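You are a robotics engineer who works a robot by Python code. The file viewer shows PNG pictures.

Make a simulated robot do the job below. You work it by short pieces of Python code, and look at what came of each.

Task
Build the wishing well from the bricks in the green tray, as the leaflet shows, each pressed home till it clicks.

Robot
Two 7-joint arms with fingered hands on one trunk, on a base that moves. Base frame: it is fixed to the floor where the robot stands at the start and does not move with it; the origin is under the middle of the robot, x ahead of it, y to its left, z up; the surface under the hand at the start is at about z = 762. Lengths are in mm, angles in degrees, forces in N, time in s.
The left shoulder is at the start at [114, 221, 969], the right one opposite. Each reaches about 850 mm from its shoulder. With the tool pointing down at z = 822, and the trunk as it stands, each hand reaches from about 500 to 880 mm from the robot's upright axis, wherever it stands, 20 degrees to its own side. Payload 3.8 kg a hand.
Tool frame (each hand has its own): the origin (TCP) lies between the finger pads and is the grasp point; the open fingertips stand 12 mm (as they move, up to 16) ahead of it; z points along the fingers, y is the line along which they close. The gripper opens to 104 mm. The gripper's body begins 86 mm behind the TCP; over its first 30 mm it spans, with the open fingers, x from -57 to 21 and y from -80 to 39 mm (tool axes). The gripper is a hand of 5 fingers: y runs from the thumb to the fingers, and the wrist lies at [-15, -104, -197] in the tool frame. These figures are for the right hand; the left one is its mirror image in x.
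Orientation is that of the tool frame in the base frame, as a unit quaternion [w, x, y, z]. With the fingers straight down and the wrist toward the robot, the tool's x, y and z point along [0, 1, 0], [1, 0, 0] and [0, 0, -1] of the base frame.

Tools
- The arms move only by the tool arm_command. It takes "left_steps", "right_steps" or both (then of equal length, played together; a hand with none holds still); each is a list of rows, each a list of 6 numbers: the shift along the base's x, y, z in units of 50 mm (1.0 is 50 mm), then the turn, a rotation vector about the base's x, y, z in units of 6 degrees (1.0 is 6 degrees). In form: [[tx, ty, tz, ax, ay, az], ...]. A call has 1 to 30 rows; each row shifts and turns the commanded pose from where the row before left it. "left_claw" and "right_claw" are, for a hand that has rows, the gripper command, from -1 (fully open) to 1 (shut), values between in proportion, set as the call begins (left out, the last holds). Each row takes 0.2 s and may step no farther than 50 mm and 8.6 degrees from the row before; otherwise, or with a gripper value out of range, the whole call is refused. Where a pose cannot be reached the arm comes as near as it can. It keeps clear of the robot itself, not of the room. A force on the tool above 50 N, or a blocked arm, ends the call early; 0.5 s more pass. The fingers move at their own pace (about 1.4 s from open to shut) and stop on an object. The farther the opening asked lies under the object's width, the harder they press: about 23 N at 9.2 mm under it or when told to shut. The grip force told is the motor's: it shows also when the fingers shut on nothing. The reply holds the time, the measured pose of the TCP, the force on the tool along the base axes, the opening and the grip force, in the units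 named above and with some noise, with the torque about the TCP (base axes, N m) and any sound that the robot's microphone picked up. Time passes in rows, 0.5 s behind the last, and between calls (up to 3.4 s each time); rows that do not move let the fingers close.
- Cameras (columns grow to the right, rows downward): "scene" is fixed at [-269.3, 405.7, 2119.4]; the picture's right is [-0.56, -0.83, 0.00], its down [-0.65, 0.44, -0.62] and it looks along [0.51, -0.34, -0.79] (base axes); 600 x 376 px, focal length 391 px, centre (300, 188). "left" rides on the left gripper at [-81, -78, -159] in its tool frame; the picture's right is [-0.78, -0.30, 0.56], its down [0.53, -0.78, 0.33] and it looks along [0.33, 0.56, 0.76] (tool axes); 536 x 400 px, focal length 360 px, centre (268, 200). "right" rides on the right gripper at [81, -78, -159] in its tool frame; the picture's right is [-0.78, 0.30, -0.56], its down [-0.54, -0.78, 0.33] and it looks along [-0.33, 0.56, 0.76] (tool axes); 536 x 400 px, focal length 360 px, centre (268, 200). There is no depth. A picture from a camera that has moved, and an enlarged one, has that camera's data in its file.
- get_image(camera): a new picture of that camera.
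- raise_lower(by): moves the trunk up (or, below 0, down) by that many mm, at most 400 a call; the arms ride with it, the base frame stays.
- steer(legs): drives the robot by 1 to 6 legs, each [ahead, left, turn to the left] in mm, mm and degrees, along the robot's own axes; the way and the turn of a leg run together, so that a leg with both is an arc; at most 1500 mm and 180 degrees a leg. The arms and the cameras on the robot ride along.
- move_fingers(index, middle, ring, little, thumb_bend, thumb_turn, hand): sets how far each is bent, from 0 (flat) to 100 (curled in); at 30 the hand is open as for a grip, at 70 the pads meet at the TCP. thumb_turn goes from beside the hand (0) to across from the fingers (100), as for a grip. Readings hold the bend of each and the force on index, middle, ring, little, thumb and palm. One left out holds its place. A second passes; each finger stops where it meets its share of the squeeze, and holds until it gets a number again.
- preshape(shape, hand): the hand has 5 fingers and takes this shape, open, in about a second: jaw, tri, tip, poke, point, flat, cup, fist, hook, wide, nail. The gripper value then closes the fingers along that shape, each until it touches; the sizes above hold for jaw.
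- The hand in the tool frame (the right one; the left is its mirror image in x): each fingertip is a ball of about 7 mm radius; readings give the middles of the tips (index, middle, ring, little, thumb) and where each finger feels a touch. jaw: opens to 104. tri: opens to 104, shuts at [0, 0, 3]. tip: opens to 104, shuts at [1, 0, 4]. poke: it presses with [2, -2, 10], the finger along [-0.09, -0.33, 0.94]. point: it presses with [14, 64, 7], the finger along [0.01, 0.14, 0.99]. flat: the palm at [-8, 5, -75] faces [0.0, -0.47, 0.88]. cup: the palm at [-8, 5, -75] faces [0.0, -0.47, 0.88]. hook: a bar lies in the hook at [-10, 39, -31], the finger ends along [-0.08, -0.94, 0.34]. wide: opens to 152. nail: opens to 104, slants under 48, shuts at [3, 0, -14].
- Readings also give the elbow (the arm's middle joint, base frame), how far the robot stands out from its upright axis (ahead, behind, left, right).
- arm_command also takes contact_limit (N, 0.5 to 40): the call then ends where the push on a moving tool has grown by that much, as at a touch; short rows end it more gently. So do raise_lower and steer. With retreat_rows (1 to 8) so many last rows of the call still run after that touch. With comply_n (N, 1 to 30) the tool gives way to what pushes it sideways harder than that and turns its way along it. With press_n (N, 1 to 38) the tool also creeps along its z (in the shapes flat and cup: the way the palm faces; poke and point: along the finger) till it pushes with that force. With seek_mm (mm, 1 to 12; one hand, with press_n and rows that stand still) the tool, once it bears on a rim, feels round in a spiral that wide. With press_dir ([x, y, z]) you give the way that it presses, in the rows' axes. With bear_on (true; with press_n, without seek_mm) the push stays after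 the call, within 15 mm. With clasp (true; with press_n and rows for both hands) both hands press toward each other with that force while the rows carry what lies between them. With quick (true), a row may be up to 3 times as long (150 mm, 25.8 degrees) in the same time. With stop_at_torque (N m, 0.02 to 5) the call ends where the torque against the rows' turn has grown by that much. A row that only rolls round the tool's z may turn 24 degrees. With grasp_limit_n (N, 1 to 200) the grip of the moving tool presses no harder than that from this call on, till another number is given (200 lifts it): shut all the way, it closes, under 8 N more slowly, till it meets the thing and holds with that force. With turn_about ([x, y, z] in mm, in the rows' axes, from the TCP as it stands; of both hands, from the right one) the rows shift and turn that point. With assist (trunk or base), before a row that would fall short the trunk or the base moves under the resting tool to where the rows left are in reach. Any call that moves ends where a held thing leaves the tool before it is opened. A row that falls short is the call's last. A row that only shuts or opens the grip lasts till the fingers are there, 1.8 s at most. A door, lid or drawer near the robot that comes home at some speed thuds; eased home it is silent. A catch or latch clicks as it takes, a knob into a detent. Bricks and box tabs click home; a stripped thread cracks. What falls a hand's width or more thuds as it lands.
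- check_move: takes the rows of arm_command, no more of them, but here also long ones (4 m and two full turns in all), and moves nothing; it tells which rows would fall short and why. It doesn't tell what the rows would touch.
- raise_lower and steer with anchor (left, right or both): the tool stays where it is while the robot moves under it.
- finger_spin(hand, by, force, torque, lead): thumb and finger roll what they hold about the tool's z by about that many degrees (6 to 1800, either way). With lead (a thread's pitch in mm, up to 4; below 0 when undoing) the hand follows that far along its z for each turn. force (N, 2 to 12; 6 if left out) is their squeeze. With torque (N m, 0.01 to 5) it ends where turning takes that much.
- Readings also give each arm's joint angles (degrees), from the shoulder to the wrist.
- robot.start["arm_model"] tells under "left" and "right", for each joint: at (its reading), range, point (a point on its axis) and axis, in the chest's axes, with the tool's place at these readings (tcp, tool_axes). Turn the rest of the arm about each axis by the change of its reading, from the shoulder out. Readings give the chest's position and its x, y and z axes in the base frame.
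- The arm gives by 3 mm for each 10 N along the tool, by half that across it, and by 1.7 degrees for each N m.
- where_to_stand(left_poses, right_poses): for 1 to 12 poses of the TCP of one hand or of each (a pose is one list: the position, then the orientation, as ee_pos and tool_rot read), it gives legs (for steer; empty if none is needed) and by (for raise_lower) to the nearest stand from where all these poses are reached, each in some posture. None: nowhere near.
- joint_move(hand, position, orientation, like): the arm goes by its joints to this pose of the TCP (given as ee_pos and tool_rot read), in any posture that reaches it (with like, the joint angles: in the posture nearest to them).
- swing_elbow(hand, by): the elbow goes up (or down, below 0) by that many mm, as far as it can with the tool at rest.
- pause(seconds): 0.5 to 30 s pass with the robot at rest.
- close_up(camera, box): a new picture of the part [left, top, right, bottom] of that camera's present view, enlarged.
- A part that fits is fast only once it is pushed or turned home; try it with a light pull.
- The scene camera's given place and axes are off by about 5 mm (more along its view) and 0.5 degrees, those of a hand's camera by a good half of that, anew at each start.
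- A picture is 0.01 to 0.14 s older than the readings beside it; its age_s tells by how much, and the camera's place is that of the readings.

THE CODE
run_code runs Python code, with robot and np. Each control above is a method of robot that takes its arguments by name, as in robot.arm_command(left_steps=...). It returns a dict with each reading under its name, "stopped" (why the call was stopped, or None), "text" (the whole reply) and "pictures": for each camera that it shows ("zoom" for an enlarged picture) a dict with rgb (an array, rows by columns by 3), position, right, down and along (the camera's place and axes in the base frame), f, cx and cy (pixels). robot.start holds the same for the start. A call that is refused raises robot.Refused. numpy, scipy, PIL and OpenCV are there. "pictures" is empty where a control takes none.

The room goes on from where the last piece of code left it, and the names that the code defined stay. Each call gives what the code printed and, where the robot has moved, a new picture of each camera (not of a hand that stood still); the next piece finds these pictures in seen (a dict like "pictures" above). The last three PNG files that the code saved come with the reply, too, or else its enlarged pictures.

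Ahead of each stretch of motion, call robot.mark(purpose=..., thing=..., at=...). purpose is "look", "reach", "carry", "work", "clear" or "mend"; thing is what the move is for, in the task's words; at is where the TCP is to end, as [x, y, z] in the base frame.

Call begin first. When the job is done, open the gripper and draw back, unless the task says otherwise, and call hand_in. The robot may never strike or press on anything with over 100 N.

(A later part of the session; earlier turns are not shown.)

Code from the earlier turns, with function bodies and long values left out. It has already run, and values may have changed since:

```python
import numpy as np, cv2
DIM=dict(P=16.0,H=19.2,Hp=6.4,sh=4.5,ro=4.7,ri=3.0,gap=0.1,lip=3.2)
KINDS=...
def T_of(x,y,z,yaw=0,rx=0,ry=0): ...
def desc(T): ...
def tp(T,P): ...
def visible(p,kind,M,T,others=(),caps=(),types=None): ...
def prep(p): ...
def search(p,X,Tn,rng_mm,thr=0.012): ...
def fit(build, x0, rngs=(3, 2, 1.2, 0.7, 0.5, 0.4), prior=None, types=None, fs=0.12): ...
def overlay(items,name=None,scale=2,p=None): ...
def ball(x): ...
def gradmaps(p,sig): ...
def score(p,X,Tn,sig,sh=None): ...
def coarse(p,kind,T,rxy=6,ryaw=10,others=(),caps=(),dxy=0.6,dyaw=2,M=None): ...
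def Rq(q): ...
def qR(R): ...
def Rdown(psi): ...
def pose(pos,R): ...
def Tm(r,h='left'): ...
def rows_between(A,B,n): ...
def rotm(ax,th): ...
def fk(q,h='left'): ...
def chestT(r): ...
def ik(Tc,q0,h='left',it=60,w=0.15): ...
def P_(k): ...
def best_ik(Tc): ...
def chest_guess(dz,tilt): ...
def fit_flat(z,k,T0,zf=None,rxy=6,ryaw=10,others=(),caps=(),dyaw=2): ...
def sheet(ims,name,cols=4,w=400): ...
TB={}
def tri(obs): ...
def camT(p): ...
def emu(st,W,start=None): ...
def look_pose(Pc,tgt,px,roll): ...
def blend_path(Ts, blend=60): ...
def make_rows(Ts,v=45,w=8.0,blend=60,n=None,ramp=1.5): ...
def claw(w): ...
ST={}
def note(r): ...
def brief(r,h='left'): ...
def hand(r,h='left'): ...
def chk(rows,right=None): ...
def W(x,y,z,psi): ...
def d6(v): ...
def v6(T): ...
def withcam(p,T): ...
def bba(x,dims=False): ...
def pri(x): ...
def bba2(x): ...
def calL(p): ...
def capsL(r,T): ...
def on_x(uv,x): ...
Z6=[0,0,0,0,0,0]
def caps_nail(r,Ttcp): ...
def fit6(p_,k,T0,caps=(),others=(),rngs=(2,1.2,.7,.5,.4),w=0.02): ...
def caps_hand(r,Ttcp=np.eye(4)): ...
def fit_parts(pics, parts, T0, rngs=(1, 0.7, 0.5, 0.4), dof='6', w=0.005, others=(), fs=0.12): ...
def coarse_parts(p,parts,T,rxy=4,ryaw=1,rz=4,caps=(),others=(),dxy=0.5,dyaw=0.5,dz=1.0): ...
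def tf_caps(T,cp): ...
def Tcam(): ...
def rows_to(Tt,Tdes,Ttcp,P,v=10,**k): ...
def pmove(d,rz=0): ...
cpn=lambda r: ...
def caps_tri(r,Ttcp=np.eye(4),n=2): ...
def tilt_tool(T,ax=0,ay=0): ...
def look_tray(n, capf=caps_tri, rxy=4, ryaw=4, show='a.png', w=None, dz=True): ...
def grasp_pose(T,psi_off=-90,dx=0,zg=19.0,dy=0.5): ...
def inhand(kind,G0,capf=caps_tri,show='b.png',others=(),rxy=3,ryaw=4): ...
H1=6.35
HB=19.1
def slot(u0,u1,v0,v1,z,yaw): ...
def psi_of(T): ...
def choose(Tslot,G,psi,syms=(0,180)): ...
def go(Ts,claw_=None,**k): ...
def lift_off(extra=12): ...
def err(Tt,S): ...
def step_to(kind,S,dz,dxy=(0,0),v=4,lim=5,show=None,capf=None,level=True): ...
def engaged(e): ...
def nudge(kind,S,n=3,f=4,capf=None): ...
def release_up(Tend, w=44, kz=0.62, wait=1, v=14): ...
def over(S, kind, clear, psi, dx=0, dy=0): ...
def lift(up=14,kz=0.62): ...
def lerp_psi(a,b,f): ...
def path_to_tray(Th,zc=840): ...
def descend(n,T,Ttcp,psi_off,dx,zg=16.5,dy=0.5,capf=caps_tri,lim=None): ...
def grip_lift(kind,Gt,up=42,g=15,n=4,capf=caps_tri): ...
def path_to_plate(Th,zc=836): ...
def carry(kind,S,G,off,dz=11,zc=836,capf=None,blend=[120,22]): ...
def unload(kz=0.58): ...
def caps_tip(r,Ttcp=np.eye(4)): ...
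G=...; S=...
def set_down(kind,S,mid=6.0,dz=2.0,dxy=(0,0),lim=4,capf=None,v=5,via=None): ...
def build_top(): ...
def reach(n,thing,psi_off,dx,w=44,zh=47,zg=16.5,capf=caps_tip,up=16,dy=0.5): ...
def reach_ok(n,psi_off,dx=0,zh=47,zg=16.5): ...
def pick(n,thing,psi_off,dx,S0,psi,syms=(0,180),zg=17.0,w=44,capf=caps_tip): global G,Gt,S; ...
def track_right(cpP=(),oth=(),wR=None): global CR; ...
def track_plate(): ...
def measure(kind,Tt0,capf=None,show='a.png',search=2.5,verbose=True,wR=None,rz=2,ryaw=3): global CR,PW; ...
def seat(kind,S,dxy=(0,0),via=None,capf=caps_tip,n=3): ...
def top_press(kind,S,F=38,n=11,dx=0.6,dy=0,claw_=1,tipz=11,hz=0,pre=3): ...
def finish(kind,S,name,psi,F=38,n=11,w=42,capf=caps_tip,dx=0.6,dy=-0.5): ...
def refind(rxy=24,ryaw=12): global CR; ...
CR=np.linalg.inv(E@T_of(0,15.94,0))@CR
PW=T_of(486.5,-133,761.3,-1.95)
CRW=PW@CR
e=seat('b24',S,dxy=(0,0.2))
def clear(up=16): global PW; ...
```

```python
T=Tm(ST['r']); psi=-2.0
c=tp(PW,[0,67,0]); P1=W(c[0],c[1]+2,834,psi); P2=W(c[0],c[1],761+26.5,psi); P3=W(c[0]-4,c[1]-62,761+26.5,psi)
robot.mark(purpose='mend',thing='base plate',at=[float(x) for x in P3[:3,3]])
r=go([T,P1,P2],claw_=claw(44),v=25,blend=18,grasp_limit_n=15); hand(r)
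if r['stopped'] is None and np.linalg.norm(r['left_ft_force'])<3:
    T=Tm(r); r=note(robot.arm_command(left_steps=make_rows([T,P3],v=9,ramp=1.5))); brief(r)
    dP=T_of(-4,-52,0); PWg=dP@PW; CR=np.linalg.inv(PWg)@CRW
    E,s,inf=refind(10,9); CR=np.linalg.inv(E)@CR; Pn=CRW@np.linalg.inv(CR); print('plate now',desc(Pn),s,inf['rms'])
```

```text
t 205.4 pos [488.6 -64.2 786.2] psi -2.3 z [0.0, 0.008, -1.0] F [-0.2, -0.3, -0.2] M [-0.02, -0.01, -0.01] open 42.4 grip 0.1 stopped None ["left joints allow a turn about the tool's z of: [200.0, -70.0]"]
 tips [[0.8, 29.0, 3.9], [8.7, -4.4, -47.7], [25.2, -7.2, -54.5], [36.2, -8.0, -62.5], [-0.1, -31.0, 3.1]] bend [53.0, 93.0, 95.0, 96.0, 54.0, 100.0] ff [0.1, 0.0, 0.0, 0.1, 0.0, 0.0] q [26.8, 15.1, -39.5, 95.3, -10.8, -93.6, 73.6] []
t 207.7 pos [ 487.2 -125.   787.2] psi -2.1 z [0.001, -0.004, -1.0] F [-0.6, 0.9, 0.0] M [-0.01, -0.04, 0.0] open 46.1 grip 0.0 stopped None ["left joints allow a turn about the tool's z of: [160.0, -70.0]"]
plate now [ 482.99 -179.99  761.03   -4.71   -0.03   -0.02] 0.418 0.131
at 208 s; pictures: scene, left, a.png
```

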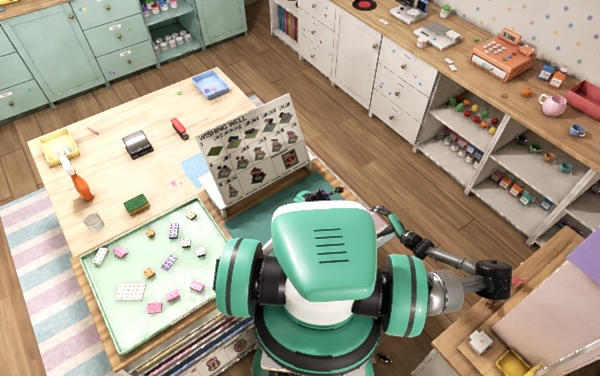

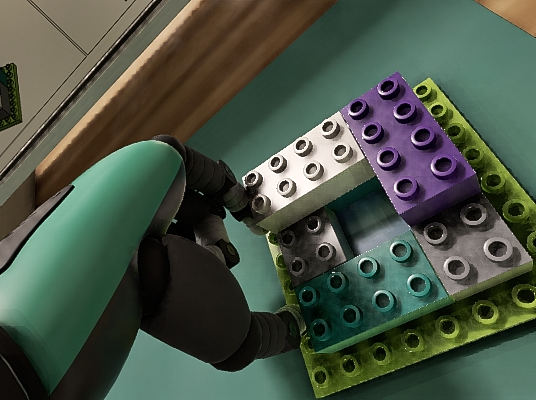

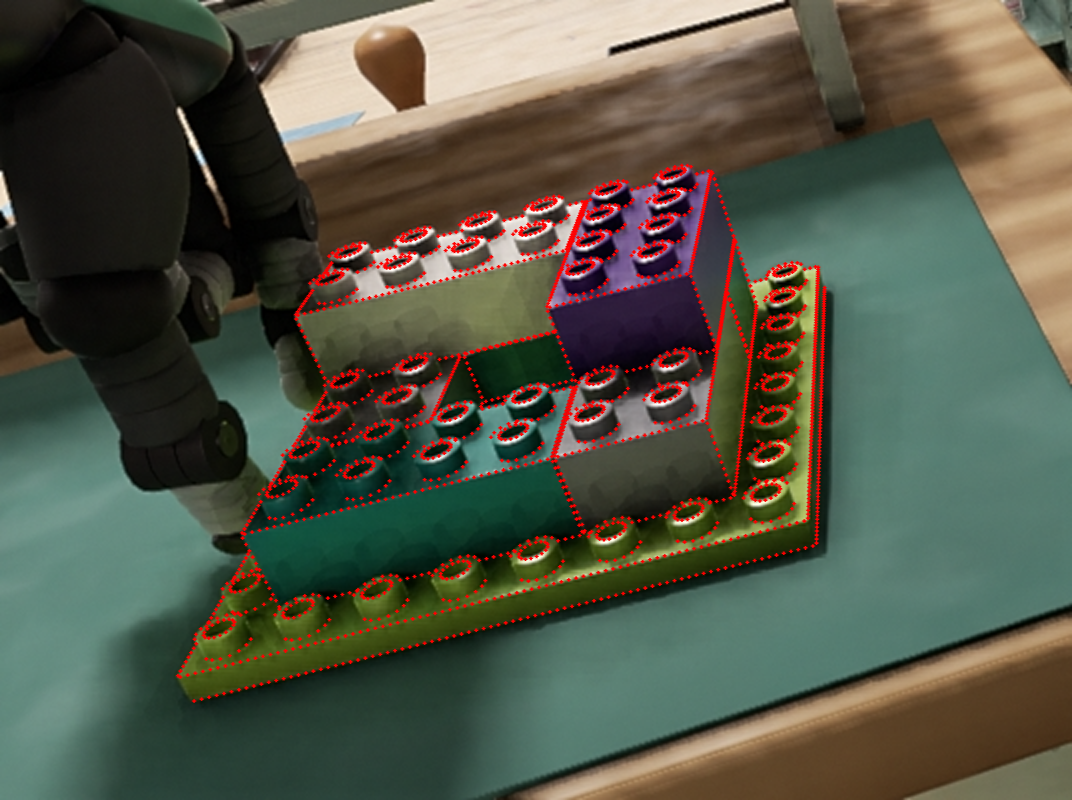

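```python
PW=T_of(*desc(Pn)[:4])
def reach(n,thing,psi_off,dx,w=44,zh=47,zg=16.5,capf=caps_tip,up=16,dy=0.5):
    global PW
    Th=grasp_pose(TB[n],psi_off,dx=dx,zg=zh,dy=dy); Tg=grasp_pose(TB[n],psi_off,dx=dx,zg=zg,dy=dy)
    if ST['r']['left_ft_force'][2]>2.5:
        if not clear(up): print('plate not as expected'); return None
    ST['thing']=thing; robot.mark(purpose='reach',thing=thing,at=[float(x) for x in Tg[:3,3]])
    r=go(path_to_tray(Th,zc=max(836,build_top()+32)),claw_=claw(w),blend=[20,120,25],grasp_limit_n=15)
    if r is None: return None
    E,s,inf=track_plate(); Pn=CRW@np.linalg.inv(CR); print('plate now',desc(Pn),s)
    if s>0.33: PW=T_of(*desc(Pn)[:4])
    return look_tray(n,capf)
ok=pick('pur2','purple 2x4 brick',90,-5,slot(1,2,1,4,H1+HB,0),-90)
```

```text
t 211.1 pos [702.5 379.5 812.5] psi 60.9 z [-0.004, 0.001, -1.0] F [-0.3, 0.4, 0.7] M [0.01, 0.02, -0.02] open 44.3 grip 0.0 stopped None ["left joints allow a turn about the tool's z of: [170.0, -80.0]"]
plate now [ 483.21 -180.13  760.95   -4.71    0.01   -0.02] 0.481
pur2 [705.53 375.31 765.21 -29.03] moved [ 0.37 -0.61 -0.69  0.09] score 0.642 0.053 400 in tool [-5.27 -1.89 48.18]
t 212.2 pos [699.8 377.8 781.9] psi 60.9 z [-0.001, 0.002, -1.0] F [0.5, -0.2, 1.0] M [0.04, -0.02, -0.03] open 44.3 grip 0.0 stopped None ["left joints allow a turn about the tool's z of: [170.0, -80.0]"]
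pur2 [705.16 376.45 763.91 -29.1 ] moved [-0.37  1.14 -1.3  -0.07] score 0.597 0.054 360 in tool [-5.96  1.72 16.97]
t 214.1 pos [699.9 377.8 782.2] psi 60.8 z [-0.001, 0.004, -1.0] F [0.12, -0.04, 0.12] M [-0.03, -0.01, 0.0] open 23.9 grip 14.9 stopped None ["left joints allow a turn about the tool's z of: [170.0, -80.0]"]
 tips [[-0.2, 17.9, 3.8], [7.8, -3.4, -56.2], [24.9, -5.9, -63.7], [35.5, -7.4, -68.8], [-0.2, -22.9, 2.3]] bend [61.0, 99.0, 100.0, 100.0, 59.0, 100.0] ff [14.6, 0.0, 0.0, 0.0, 14.7, 0.0] q [7.4, 37.2, 13.0, 84.7, -1.5, -93.2, 84.7] [('left_touch', [[-0.2, 14.2, 4.0], None, None, None, [0.4, -18.4, 3.2]])]
t 215.1 pos [698.9 377.4 823.2] psi 60.8 z [-0.001, 0.004, -1.0] F [0.1, 0.2, -0.6] M [-0.03, 0.01, 0.01] open 23.9 grip 15.2 stopped None ["left joints allow a turn about the tool's z of: [180.0, -90.0]"]
 tips [[-0.2, 17.9, 3.8], [8.3, -1.8, -58.8], [25.3, -5.4, -64.6], [35.9, -6.3, -70.1], [-0.2, -22.9, 2.3]] bend [61.0, 100.0, 100.0, 100.0, 59.0, 100.0] ff [14.7, 0.0, 0.0, 0.0, 14.7, 0.0] q [7.7, 38.8, 15.3, 89.8, -0.4, -98.9, 82.1] [('left_touch', [[0.7, 14.2, 4.3], None, None, None, [-0.2, -18.6, 3.5]])]
in hand [  -6.46    1.48  -16.55 -178.64   -0.08   -0.32] score 0.665 0.048 339 [0.07 0.1  0.16 0.15 0.14 0.09]
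place at [ 476.3  -149.24  802.91] -96.07028203841955 [-0.01  0.   -1.  ]
at 215 s; pictures: scene, left, a.png, b.png
```

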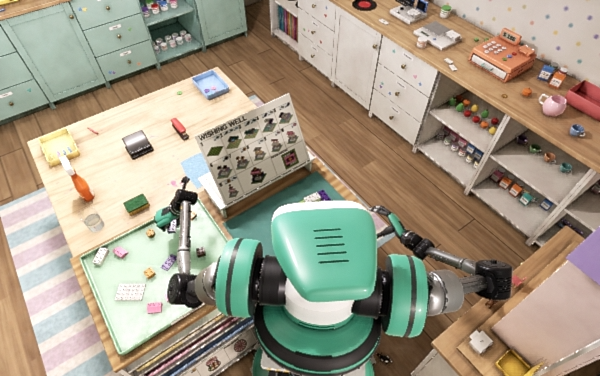

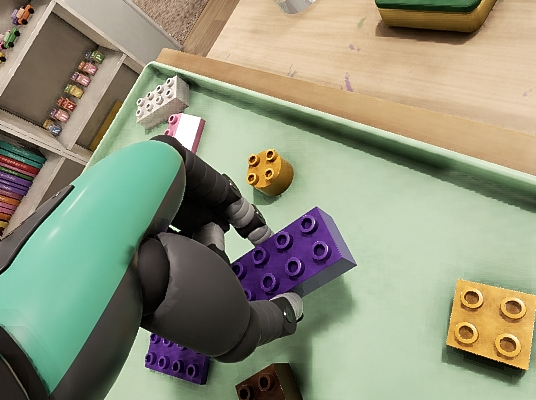

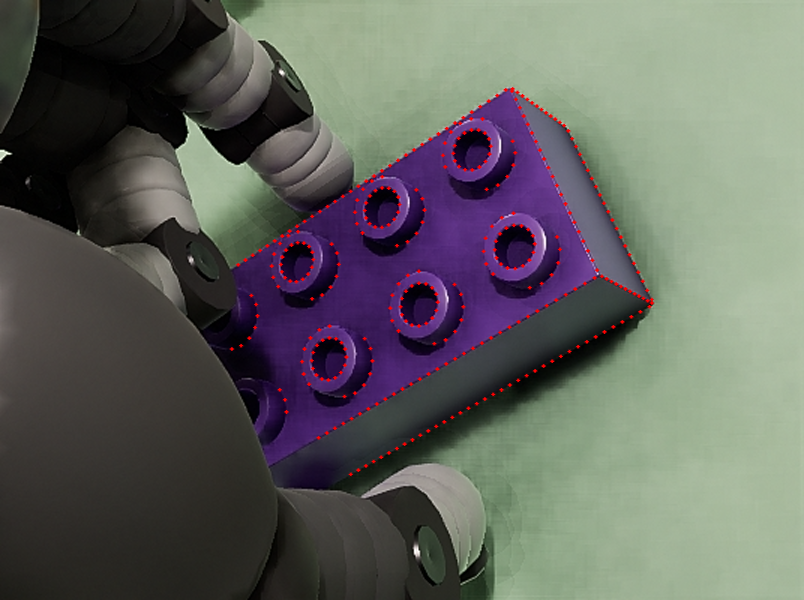

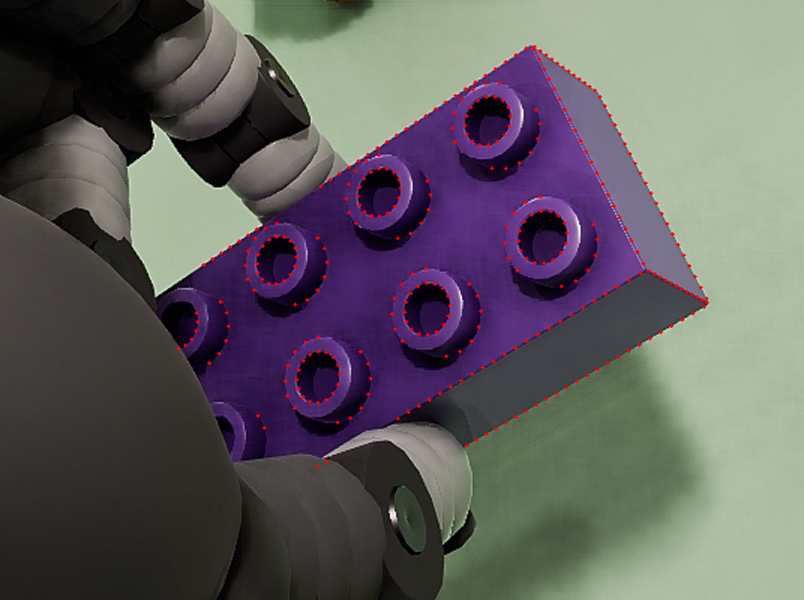

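```python
def top_press(kind,S,F=38,n=11,dx=0.6,dy=0,claw_=1,tipz=11,hz=0,pre=3,g=10):
    Tt,P,Ttcp=ST['Tt'],ST['P'],ST['Ttcp']; Pw=Ttcp@P
    c=tp(Pw@Tt,[0,0,DIM[KINDS[kind][2]]+4.2+hz]); T1=Ttcp.copy(); T1[:3,3]=c+[0,0,tipz+2]+Ttcp[:3,:3]@np.array([-dx,-dy,0]); T0=T1.copy(); T0[2,3]=Ttcp[2,3]
    rows=make_rows([Ttcp,T0],n=pre,v=10,ramp=1)+make_rows([T0,T1],v=6,ramp=1)
    r=note(robot.arm_command(left_steps=rows,left_claw=claw_,grasp_limit_n=g)); brief(r)
    r=note(robot.arm_command(left_steps=[Z6]*n,press_n=F,press_dir=[0,0,-1])); brief(r); hand(r)
    return r
e=carry('b24',S,G,(-7,0),dz=11,zc=846,blend=[110,22])
if ST['ok']: CRW=PW@CR
```

```text
t 220.2 pos [ 468.9 -148.6  813.9] psi -95.8 z [-0.006, 0.006, -1.0] F [0.4, -0.4, -0.1] M [0.02, -0.03, -0.01] open 24.7 grip 14.5 stopped None ["left joints allow a turn about the tool's z of: [60.0, -150.0]"]
plate [ 482.35 -180.95  762.     -4.45    0.04    0.07] 0.52 0.088 1124 | right change [-0.05  0.1  -0.01  0.02] 0.52 0.113
piece left [-22.33  32.83  36.45 178.62   0.8   -0.18] 0.58 0.055 | stereo [-22.26  32.72  36.32 178.67   0.81  -0.14] 0.084
err [-6.32  0.85 10.87 -1.33  0.81 -0.14] True
at 220 s; pictures: scene, left, a.png
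```

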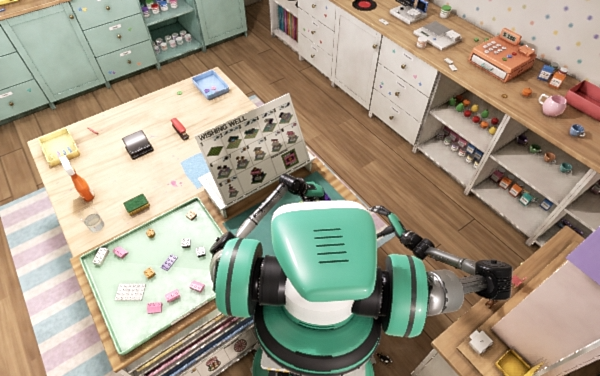

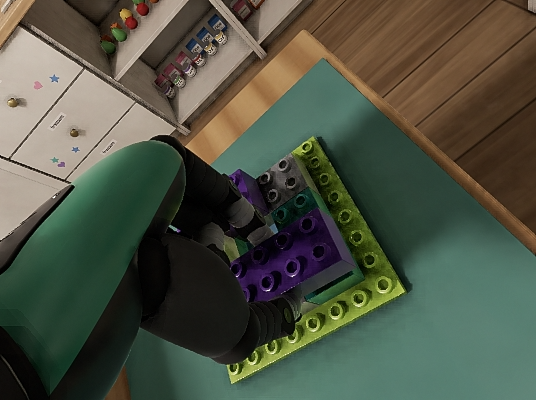

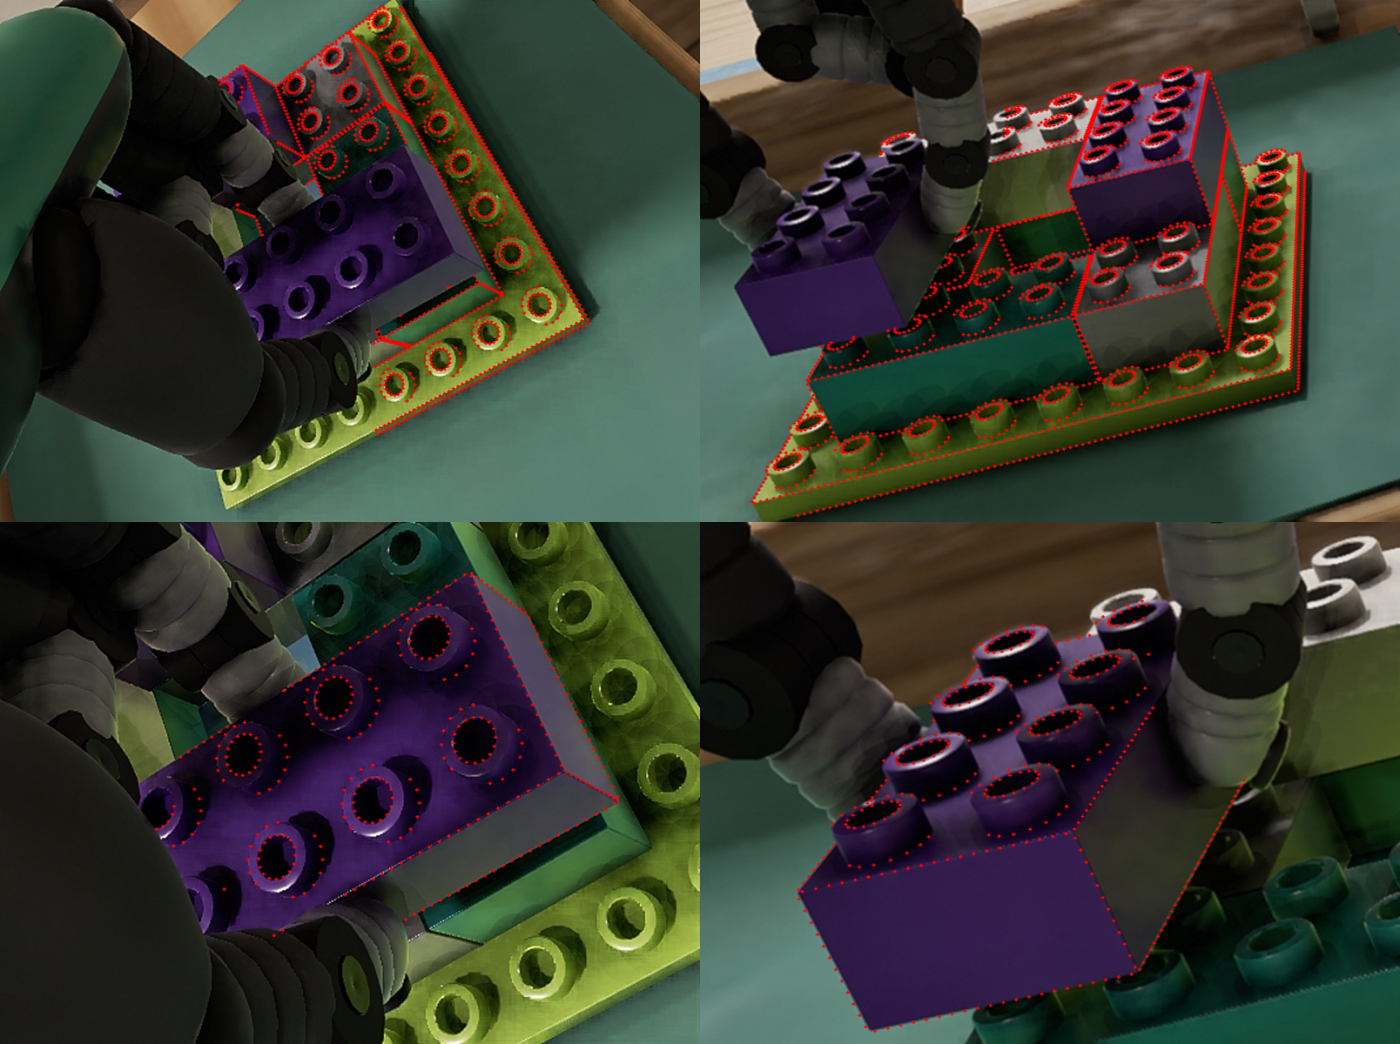

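```python
e=seat('b24',S,dxy=(-0.2,0))
if engaged(e) and ST['ok']: ok=finish('b24',S,'pur2',-90)
```

```text
t 221.3 pos [ 475.3 -149.7  805.4] psi -94.8 z [-0.012, -0.007, -1.0] F [-0.4, 1.0, 2.4] M [0.01, 0.01, -0.02] open 24.6 grip 14.8 stopped None ["left joints allow a turn about the tool's z of: [60.0, -150.0]"]
plate [ 483.24 -182.06  760.68   -4.6     0.17    0.1 ] 0.51 0.089 1146 | right change [ 0.6   0.28 -0.21 -0.15] 0.50 0.113
piece left [ -15.93   31.91   29.07 -179.94   -0.05    0.21] 0.61 0.046 | stereo [ -15.92   31.86   29.06 -179.92   -0.07    0.28] 0.077
err [ 0.01 -0.01  3.61  0.08 -0.07  0.28] True
engaged True
 tips [[-0.2, 17.9, 3.8], [8.3, -1.8, -58.8], [25.0, -4.5, -66.5], [37.5, -4.7, -70.1], [1.2, -21.2, 3.3]] bend [61.0, 100.0, 100.0, 100.0, 58.0, 100.0] ff [15.3, 0.0, 0.0, 0.1, 15.5, 0.1] q [41.0, 21.0, -39.4, 79.4, 52.9, -63.0, -25.4] [('left_touch', [[0.2, 14.1, 3.4], None, None, None, [0.7, -16.4, 3.4]])]
t 222.6 pos [ 471.1 -149.3  831.8] psi -94.1 z [-0.0, -0.006, -1.0] F [0.6, 0.6, -0.1] M [-0.02, 0.01, -0.01] open 43.4 grip 0.1 stopped None ["left joints allow a turn about the tool's z of: [70.0, -160.0]"]
plate [ 484.57 -180.53  760.56   -4.47    0.13    0.16] 0.49 0.089 1377 | right change [ 0.05  0.68  0.09 -0.23] 0.49 0.113
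piece left [ -16.04   31.93   29.22 -179.98   -0.08    0.21] 0.58 0.052 | stereo [-15.93  31.78  28.94 180.    -0.07   0.32] 0.076
err after release [ 0.   -0.09  3.49 -0.   -0.07  0.32]
t 225.9 pos [ 469.1 -147.9  827. ] psi -94.0 z [0.002, -0.004, -1.0] F [1.1, -0.3, 2.1] M [-0.05, 0.0, 0.01] open 0.1 grip 9.7 stopped None ["left joints allow a turn about the tool's z of: [70.0, -160.0]"]
t 228.3 pos [ 468.3 -150.1  821.9] psi -93.9 z [0.009, -0.022, -1.0] F [-0.9, 3.33, 29.25] M [0.08, -0.02, 0.02] open 0.1 grip 9.6 stopped None ["left joints allow a turn about the tool's z of: [70.0, -150.0]", 'heard: click']
 tips [[-1.8, 3.5, 2.9], [9.7, -1.8, -58.9], [24.8, -3.8, -65.5], [37.0, -6.7, -70.9], [1.3, -5.9, 3.5]] bend [70.0, 100.0, 100.0, 100.0, 70.0, 100.0] ff [32.5, 0.1, 0.0, 0.0, 32.5, 0.0] q [40.6, 21.7, -39.4, 83.1, 51.0, -63.7, -22.5] [('left_touch', [[-2.9, 3.3, 8.1], None, None, None, [2.9, -6.1, 8.2]])]
plate [ 483.13 -179.91  760.36   -4.83    0.12    0.16] 0.51 0.088 1327 | right change [ 2.11 -1.72 -2.09  0.01] 0.45 0.114
piece left [-16.13  31.91  25.48 179.9    0.11   0.23] 0.48 0.067 | stereo [-15.97  31.78  25.38 179.99   0.     0.05] 0.086
err [-0.03 -0.09 -0.07 -0.01  0.    0.05]
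DONE
at 228 s; pictures: scene, left, a.png
```

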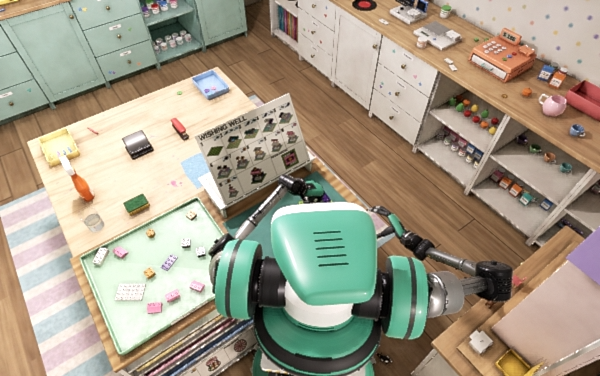

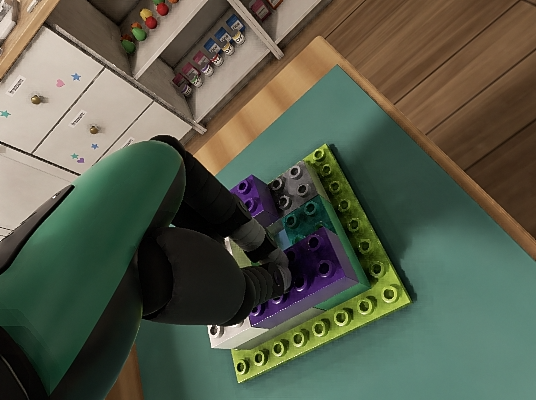

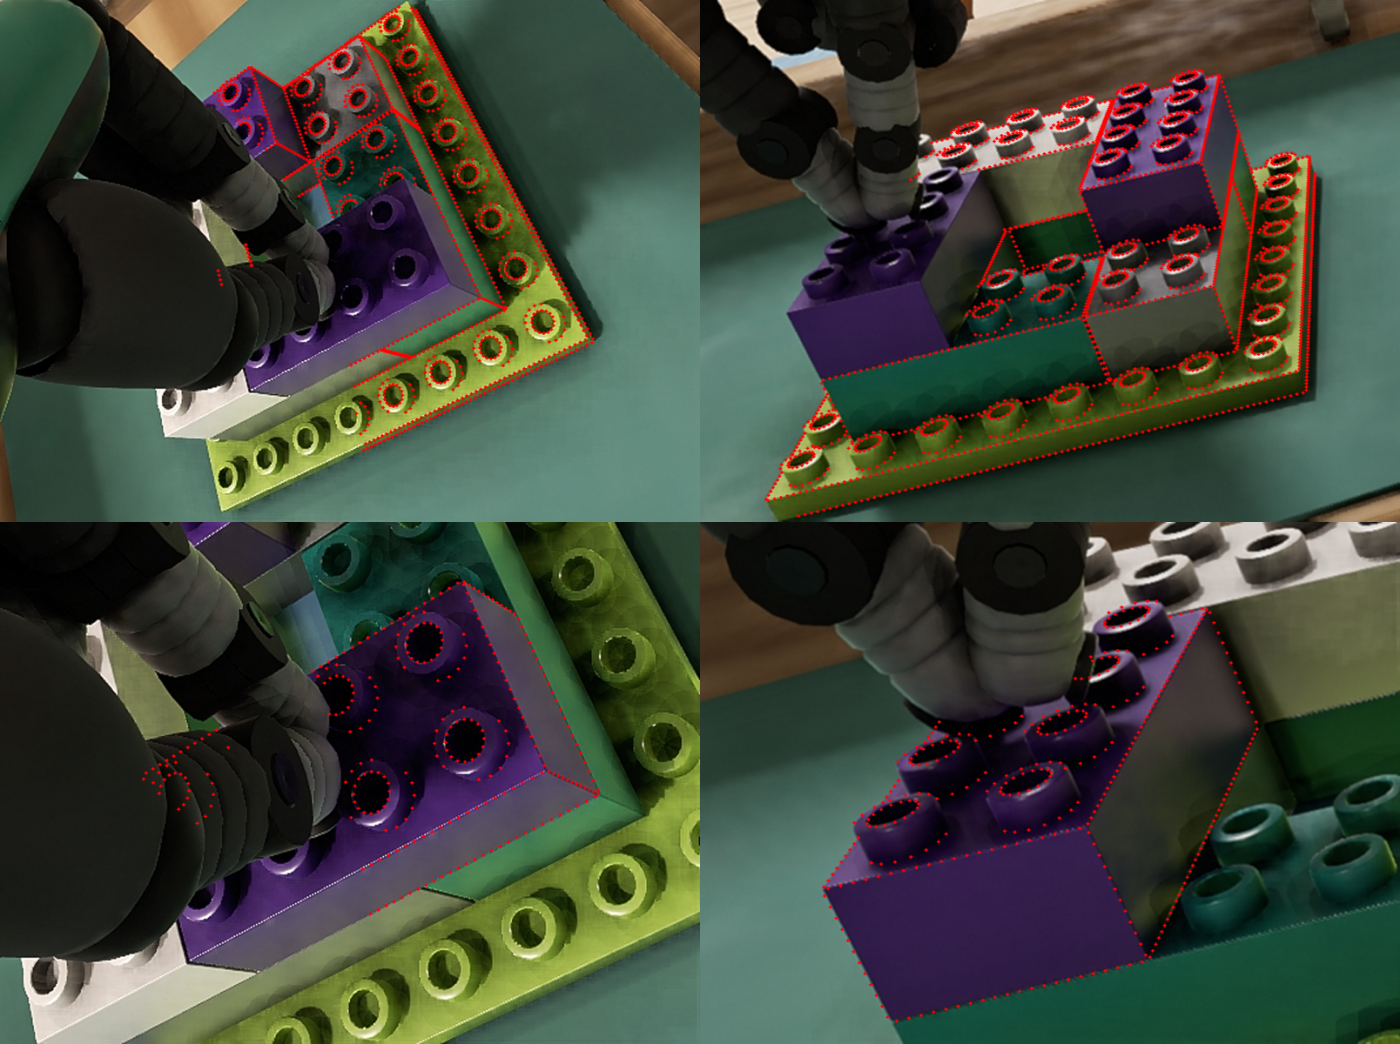

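```python
ok=pick('wh2','white 2x4 brick',90,-11,slot(3,6,1,2,H1+HB,90),0)
```

```text
t 229.2 pos [ 470.1 -145.7  842.7] psi -94.2 z [0.002, -0.002, -1.0] F [-0.4, -0.4, -0.4] M [0.0, -0.03, 0.0] open 0.1 grip 9.7 stopped None ["left joints allow a turn about the tool's z of: [80.0, -160.0]"]
 tips [[-2.5, 3.8, 3.9], [9.7, -1.8, -58.9], [24.8, -3.8, -65.5], [37.0, -6.7, -70.9], [0.9, -6.1, 2.2]] bend [70.0, 100.0, 100.0, 100.0, 70.0, 100.0] ff [0.0, 0.0, 0.0, 0.0, 0.0, 0.0] q [41.7, 22.8, -38.8, 86.2, 51.5, -67.7, -20.4] []
plate now [ 483.99 -180.5   760.29   -4.82    0.09    0.02] 0.492
t 234.5 pos [740.7 660.2 811.3] psi 45.8 z [-0.003, -0.001, -1.0] F [-0.5, 0.2, 0.7] M [0.06, -0.05, 0.05] open 43.6 grip 0.1 stopped None ["left joints allow a turn about the tool's z of: [50.0, -40.0]"]
plate now [ 483.32 -180.16  761.84   -4.83    0.02   -0.08] 0.522
wh2 [751.91 653.71 766.46 -43.75] moved [0.67 2.36 0.56 0.22] score 0.611 0.039 438 in tool [-13.34   3.46  46.33]
t 235.7 pos [745.4 662.2 782.2] psi 46.2 z [0.001, 0.004, -1.0] F [0.2, 0.5, -0.4] M [0.02, -0.02, 0.0] open 43.6 grip 0.1 stopped None ["left joints allow a turn about the tool's z of: [40.0, -30.0]"]
wh2 [751.99 653.78 765.61 -43.66] moved [ 0.08  0.07 -0.85  0.1 ] score 0.617 0.046 395 in tool [-12.14  -0.8   16.24]
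t 237.5 pos [745.7 661.7 781.9] psi 46.2 z [0.001, 0.004, -1.0] F [0.12, 0.04, 0.1] M [-0.01, -0.01, 0.0] open 26.5 grip 13.9 stopped None ["left joints allow a turn about the tool's z of: [40.0, -30.0]"]
 tips [[-1.6, 19.0, 3.8], [9.1, -3.7, -54.7], [24.9, -7.5, -63.0], [35.6, -7.0, -68.1], [-0.3, -21.4, 3.7]] bend [60.0, 99.0, 100.0, 100.0, 59.0, 100.0] ff [14.6, 0.0, 0.0, 0.1, 14.7, 0.0] q [-3.9, 56.9, 31.4, 45.8, 27.4, -51.3, 44.8] [('left_touch', [[-1.5, 14.3, 4.6], None, None, None, [-1.8, -16.0, 3.2]])]
t 238.6 pos [747.1 664.3 823. ] psi 46.2 z [0.002, 0.006, -1.0] F [-0.6, -0.3, 0.5] M [-0.01, -0.02, 0.0] open 26.2 grip 15.6 stopped None ["left joints allow a turn about the tool's z of: [50.0, -40.0]"]
 tips [[-0.3, 18.7, 3.5], [8.7, -2.4, -59.3], [24.9, -5.2, -65.0], [37.0, -4.7, -69.9], [-1.0, -21.3, 2.9]] bend [60.0, 100.0, 100.0, 100.0, 59.0, 100.0] ff [14.8, 0.0, 0.1, 0.0, 14.8, 0.0] q [-11.6, 59.2, 37.1, 53.4, 30.5, -57.1, 45.9] [('left_touch', [[0.4, 15.1, 4.7], None, None, None, [-0.9, -16.3, 3.2]])]
in hand [ -11.43    0.35  -15.66 -179.3     0.39   -0.47] score 0.539 0.039 372 [0.07 0.1  0.15 0.16 0.15 0.09]
place at [ 451.57 -181.88  802.86] -5.528785271451209 [ 0.01 -0.01 -1.  ]
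at 239 s; pictures: scene, left, a.png, b.png
```

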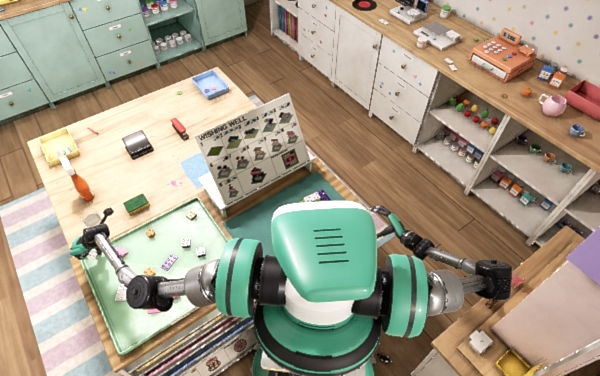

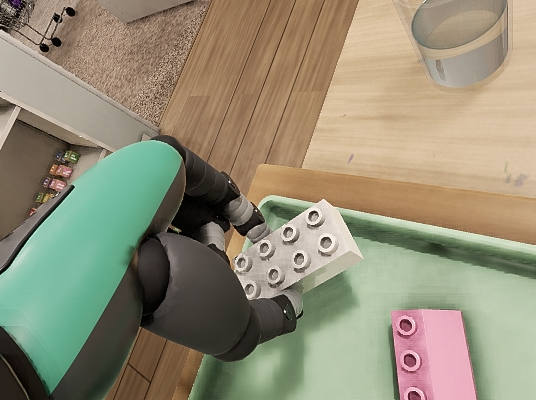

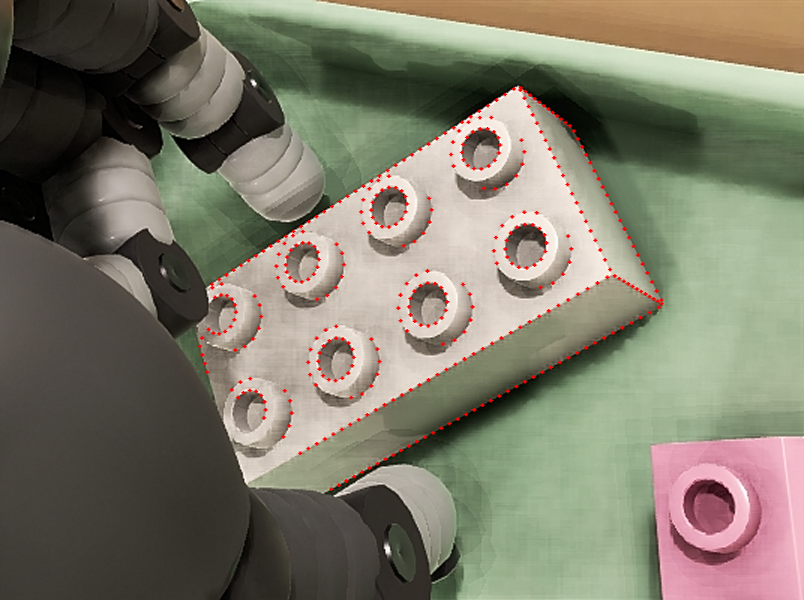

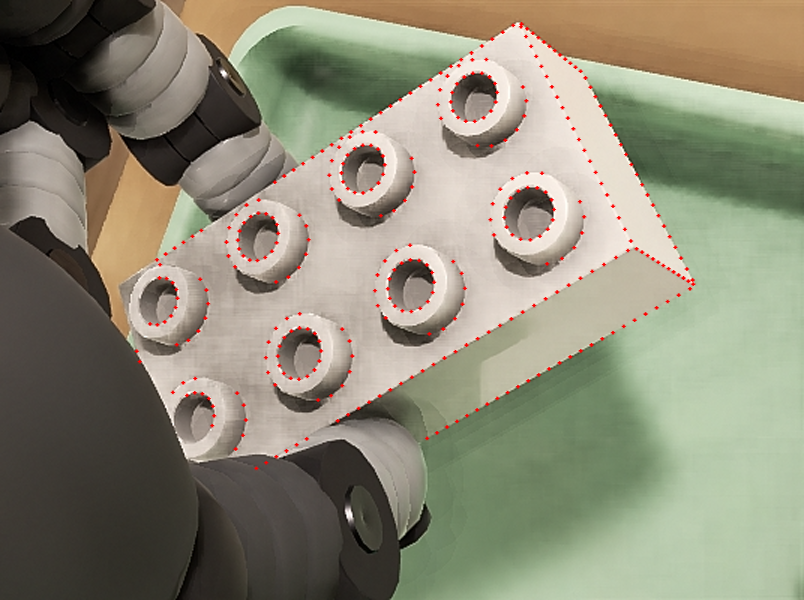

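```python
e=carry('b24',S,G,(-9,-5),dz=11,zc=848,blend=[120,20])
if ST['ok']: CRW=PW@CR
```

```text
t 243.7 pos [ 439.3 -189.   815. ] psi -5.6 z [0.004, -0.007, -1.0] F [0.0, -0.2, -0.8] M [0.04, 0.01, -0.01] open 25.1 grip 15.1 stopped None ["left joints allow a turn about the tool's z of: [150.0, -50.0]"]
plate [ 483.25 -181.16  762.18   -4.84   -0.2     0.1 ] 0.47 0.093 1160 | right change [-0.03  0.2  -0.26  0.06] 0.51 0.110
piece left [-43.43 -22.62  37.51 -90.9    0.77  -0.04] 0.53 0.054 | stereo [-43.41 -22.59  37.47 -90.91   0.76  -0.04] 0.061
err [-11.54  -6.65  12.02  -0.91   0.76  -0.04] True
at 244 s; pictures: scene, left, a.png
```

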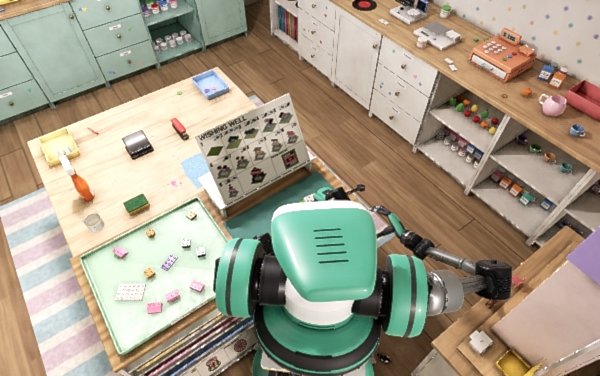

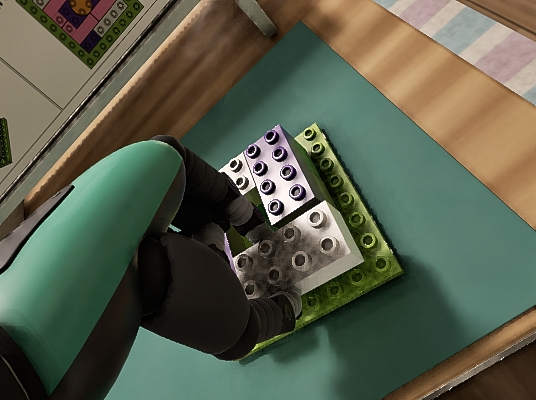

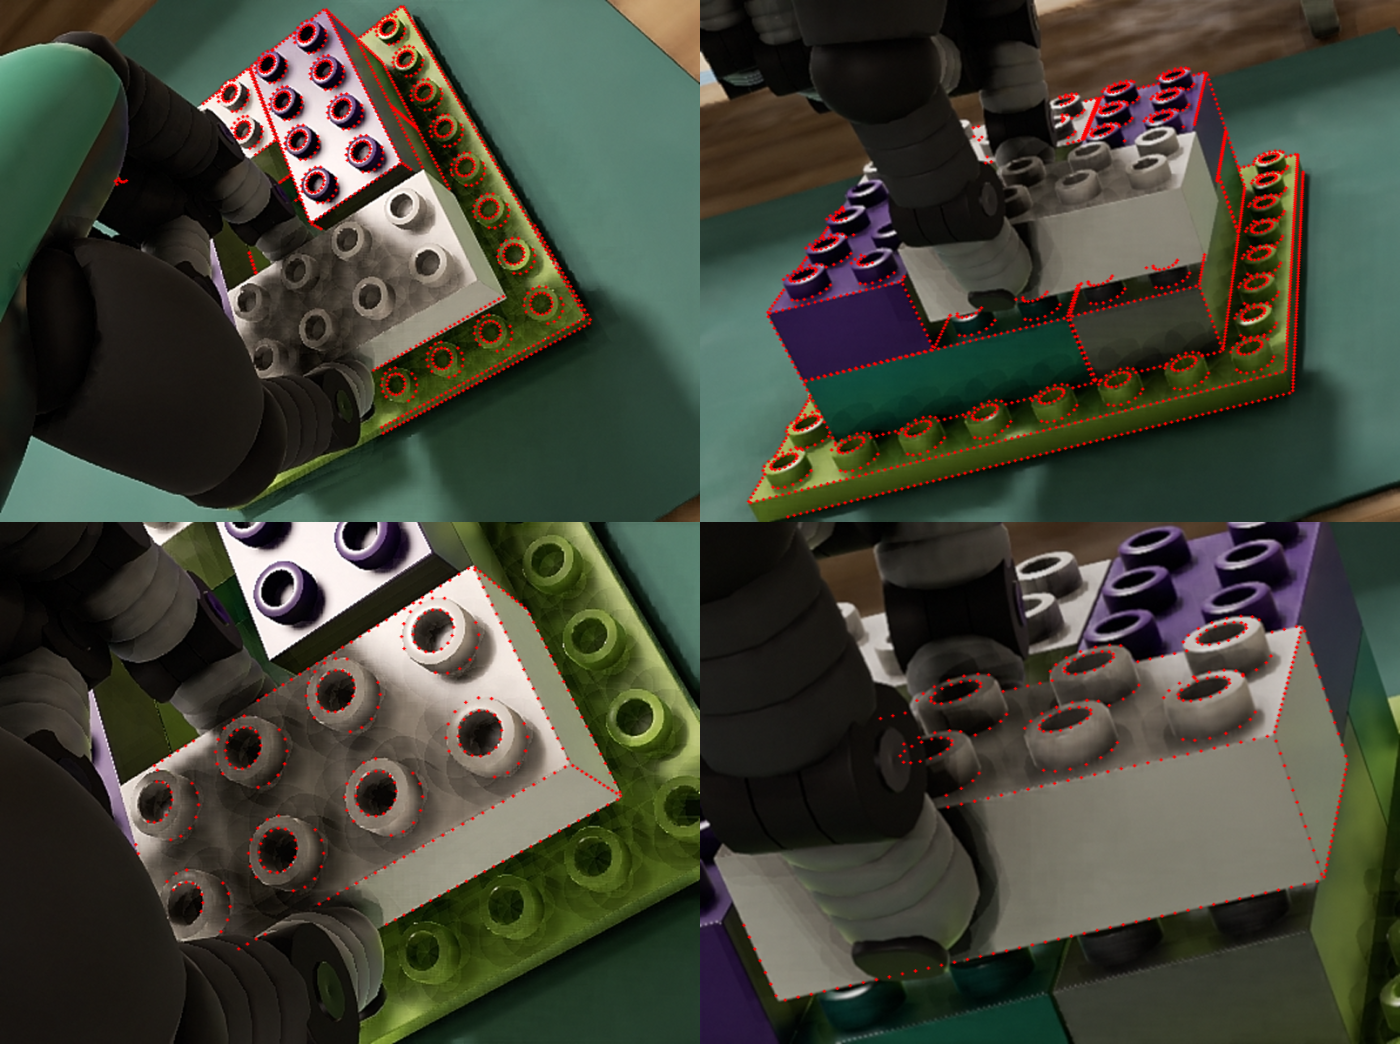

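```python
e=seat('b24',S,dxy=(-0.2,-0.2),via=(-7,-1.2,10))
if engaged(e) and ST['ok']: ok=finish('b24',S,'wh2',0,w=40)
```

```text
t 245.8 pos [ 451.9 -182.   807.2] psi -4.5 z [0.002, -0.023, -1.0] F [0.5, 0.2, 2.0] M [0.0, -0.01, 0.0] open 25.0 grip 15.0 stopped stopped in row 7 (left hand): the force on the tool changed by as much as was asked; the commanded pose now lies on the row's line, as far along as the tool got ["left joints allow a turn about the tool's z of: [150.0, -50.0]", "stopped in row 7 (left hand): the force on the tool changed by as much as was asked; the commanded pose now lies on the row's line, as far along as the tool got"]
plate [ 483.49 -181.    761.79   -4.83   -0.14   -0.02] 0.48 0.093 1250 | right change [ 0.46 -0.34  0.3  -0.01] 0.52 0.112
piece left [-31.89 -15.99  28.94 -90.05  -0.52  -0.12] 0.54 0.058 | stereo [-31.86 -15.97  28.87 -90.06  -0.54  -0.13] 0.065
err [ 0.02 -0.03  3.42 -0.06 -0.54 -0.13] True
engaged True
 tips [[-0.3, 18.7, 3.5], [8.7, -2.4, -59.3], [25.3, -3.4, -65.5], [37.1, -4.7, -70.8], [0.0, -20.9, 3.3]] bend [60.0, 100.0, 100.0, 100.0, 60.0, 100.0] ff [14.8, 0.0, 0.0, 0.0, 14.5, 0.0] q [42.9, 0.9, -49.9, 74.1, -8.0, -92.2, 80.5] [('left_touch', [[0.3, 15.6, 4.0], None, None, None, [-0.6, -15.8, 3.2]])]
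t 247.5 pos [ 451.3 -194.4  832.7] psi -4.8 z [-0.001, -0.001, -1.0] F [-0.4, 0.4, 0.7] M [0.0, 0.03, 0.01] open 37.6 grip 0.0 stopped None ["left joints allow a turn about the tool's z of: [150.0, -50.0]"]
plate [ 482.63 -180.29  761.59   -5.08   -0.09    0.07] 0.50 0.086 1354 | right change [-0.26  0.57  0.11 -0.17] 0.51 0.115
piece left [-31.94 -16.12  29.19 -90.12  -0.47  -0.1 ] 0.55 0.057 | stereo [-31.8  -15.99  28.86 -90.12  -0.53  -0.12] 0.066
err after release [ 0.07 -0.05  3.41 -0.12 -0.53 -0.12]
t 250.0 pos [ 450.3 -192.9  826.9] psi -4.8 z [-0.0, -0.003, -1.0] F [-0.2, 0.8, 1.3] M [0.0, 0.02, 0.01] open 0.0 grip 10.3 stopped None ["left joints allow a turn about the tool's z of: [140.0, -50.0]"]
t 252.3 pos [ 447.3 -193.2  821.5] psi -4.5 z [0.005, -0.012, -1.0] F [-4.22, 7.55, 29.0] M [0.24, 0.29, 0.12] open 0.0 grip 9.6 stopped None ["left joints allow a turn about the tool's z of: [140.0, -40.0]", 'heard: click']
 tips [[-1.9, 4.0, 3.9], [9.0, -0.9, -58.6], [25.3, -3.8, -65.9], [37.1, -4.5, -70.3], [0.8, -5.1, 1.0]] bend [70.0, 100.0, 100.0, 100.0, 69.0, 100.0] ff [24.6, 0.0, 0.0, 0.1, 44.8, 0.1] q [45.3, -2.1, -49.1, 70.4, -8.4, -93.0, 79.2] [('left_touch', [[-3.4, 4.7, 6.9], None, None, None, [2.8, -5.0, 7.5]])]
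plate [ 484.37 -180.67  761.67   -5.01   -0.13    0.03] 0.51 0.084 1268 | right change [ 2.63 -2.48 -2.68 -0.02] 0.50 0.113
piece left [-31.84 -16.03  25.62 -90.14   0.1    0.02] 0.52 0.054 | stereo [-31.8  -15.98  25.43 -90.12   0.03   0.13] 0.063
err [ 0.07 -0.05 -0.02 -0.12  0.03  0.13]
DONE
at 252 s; pictures: scene, left, a.png
```

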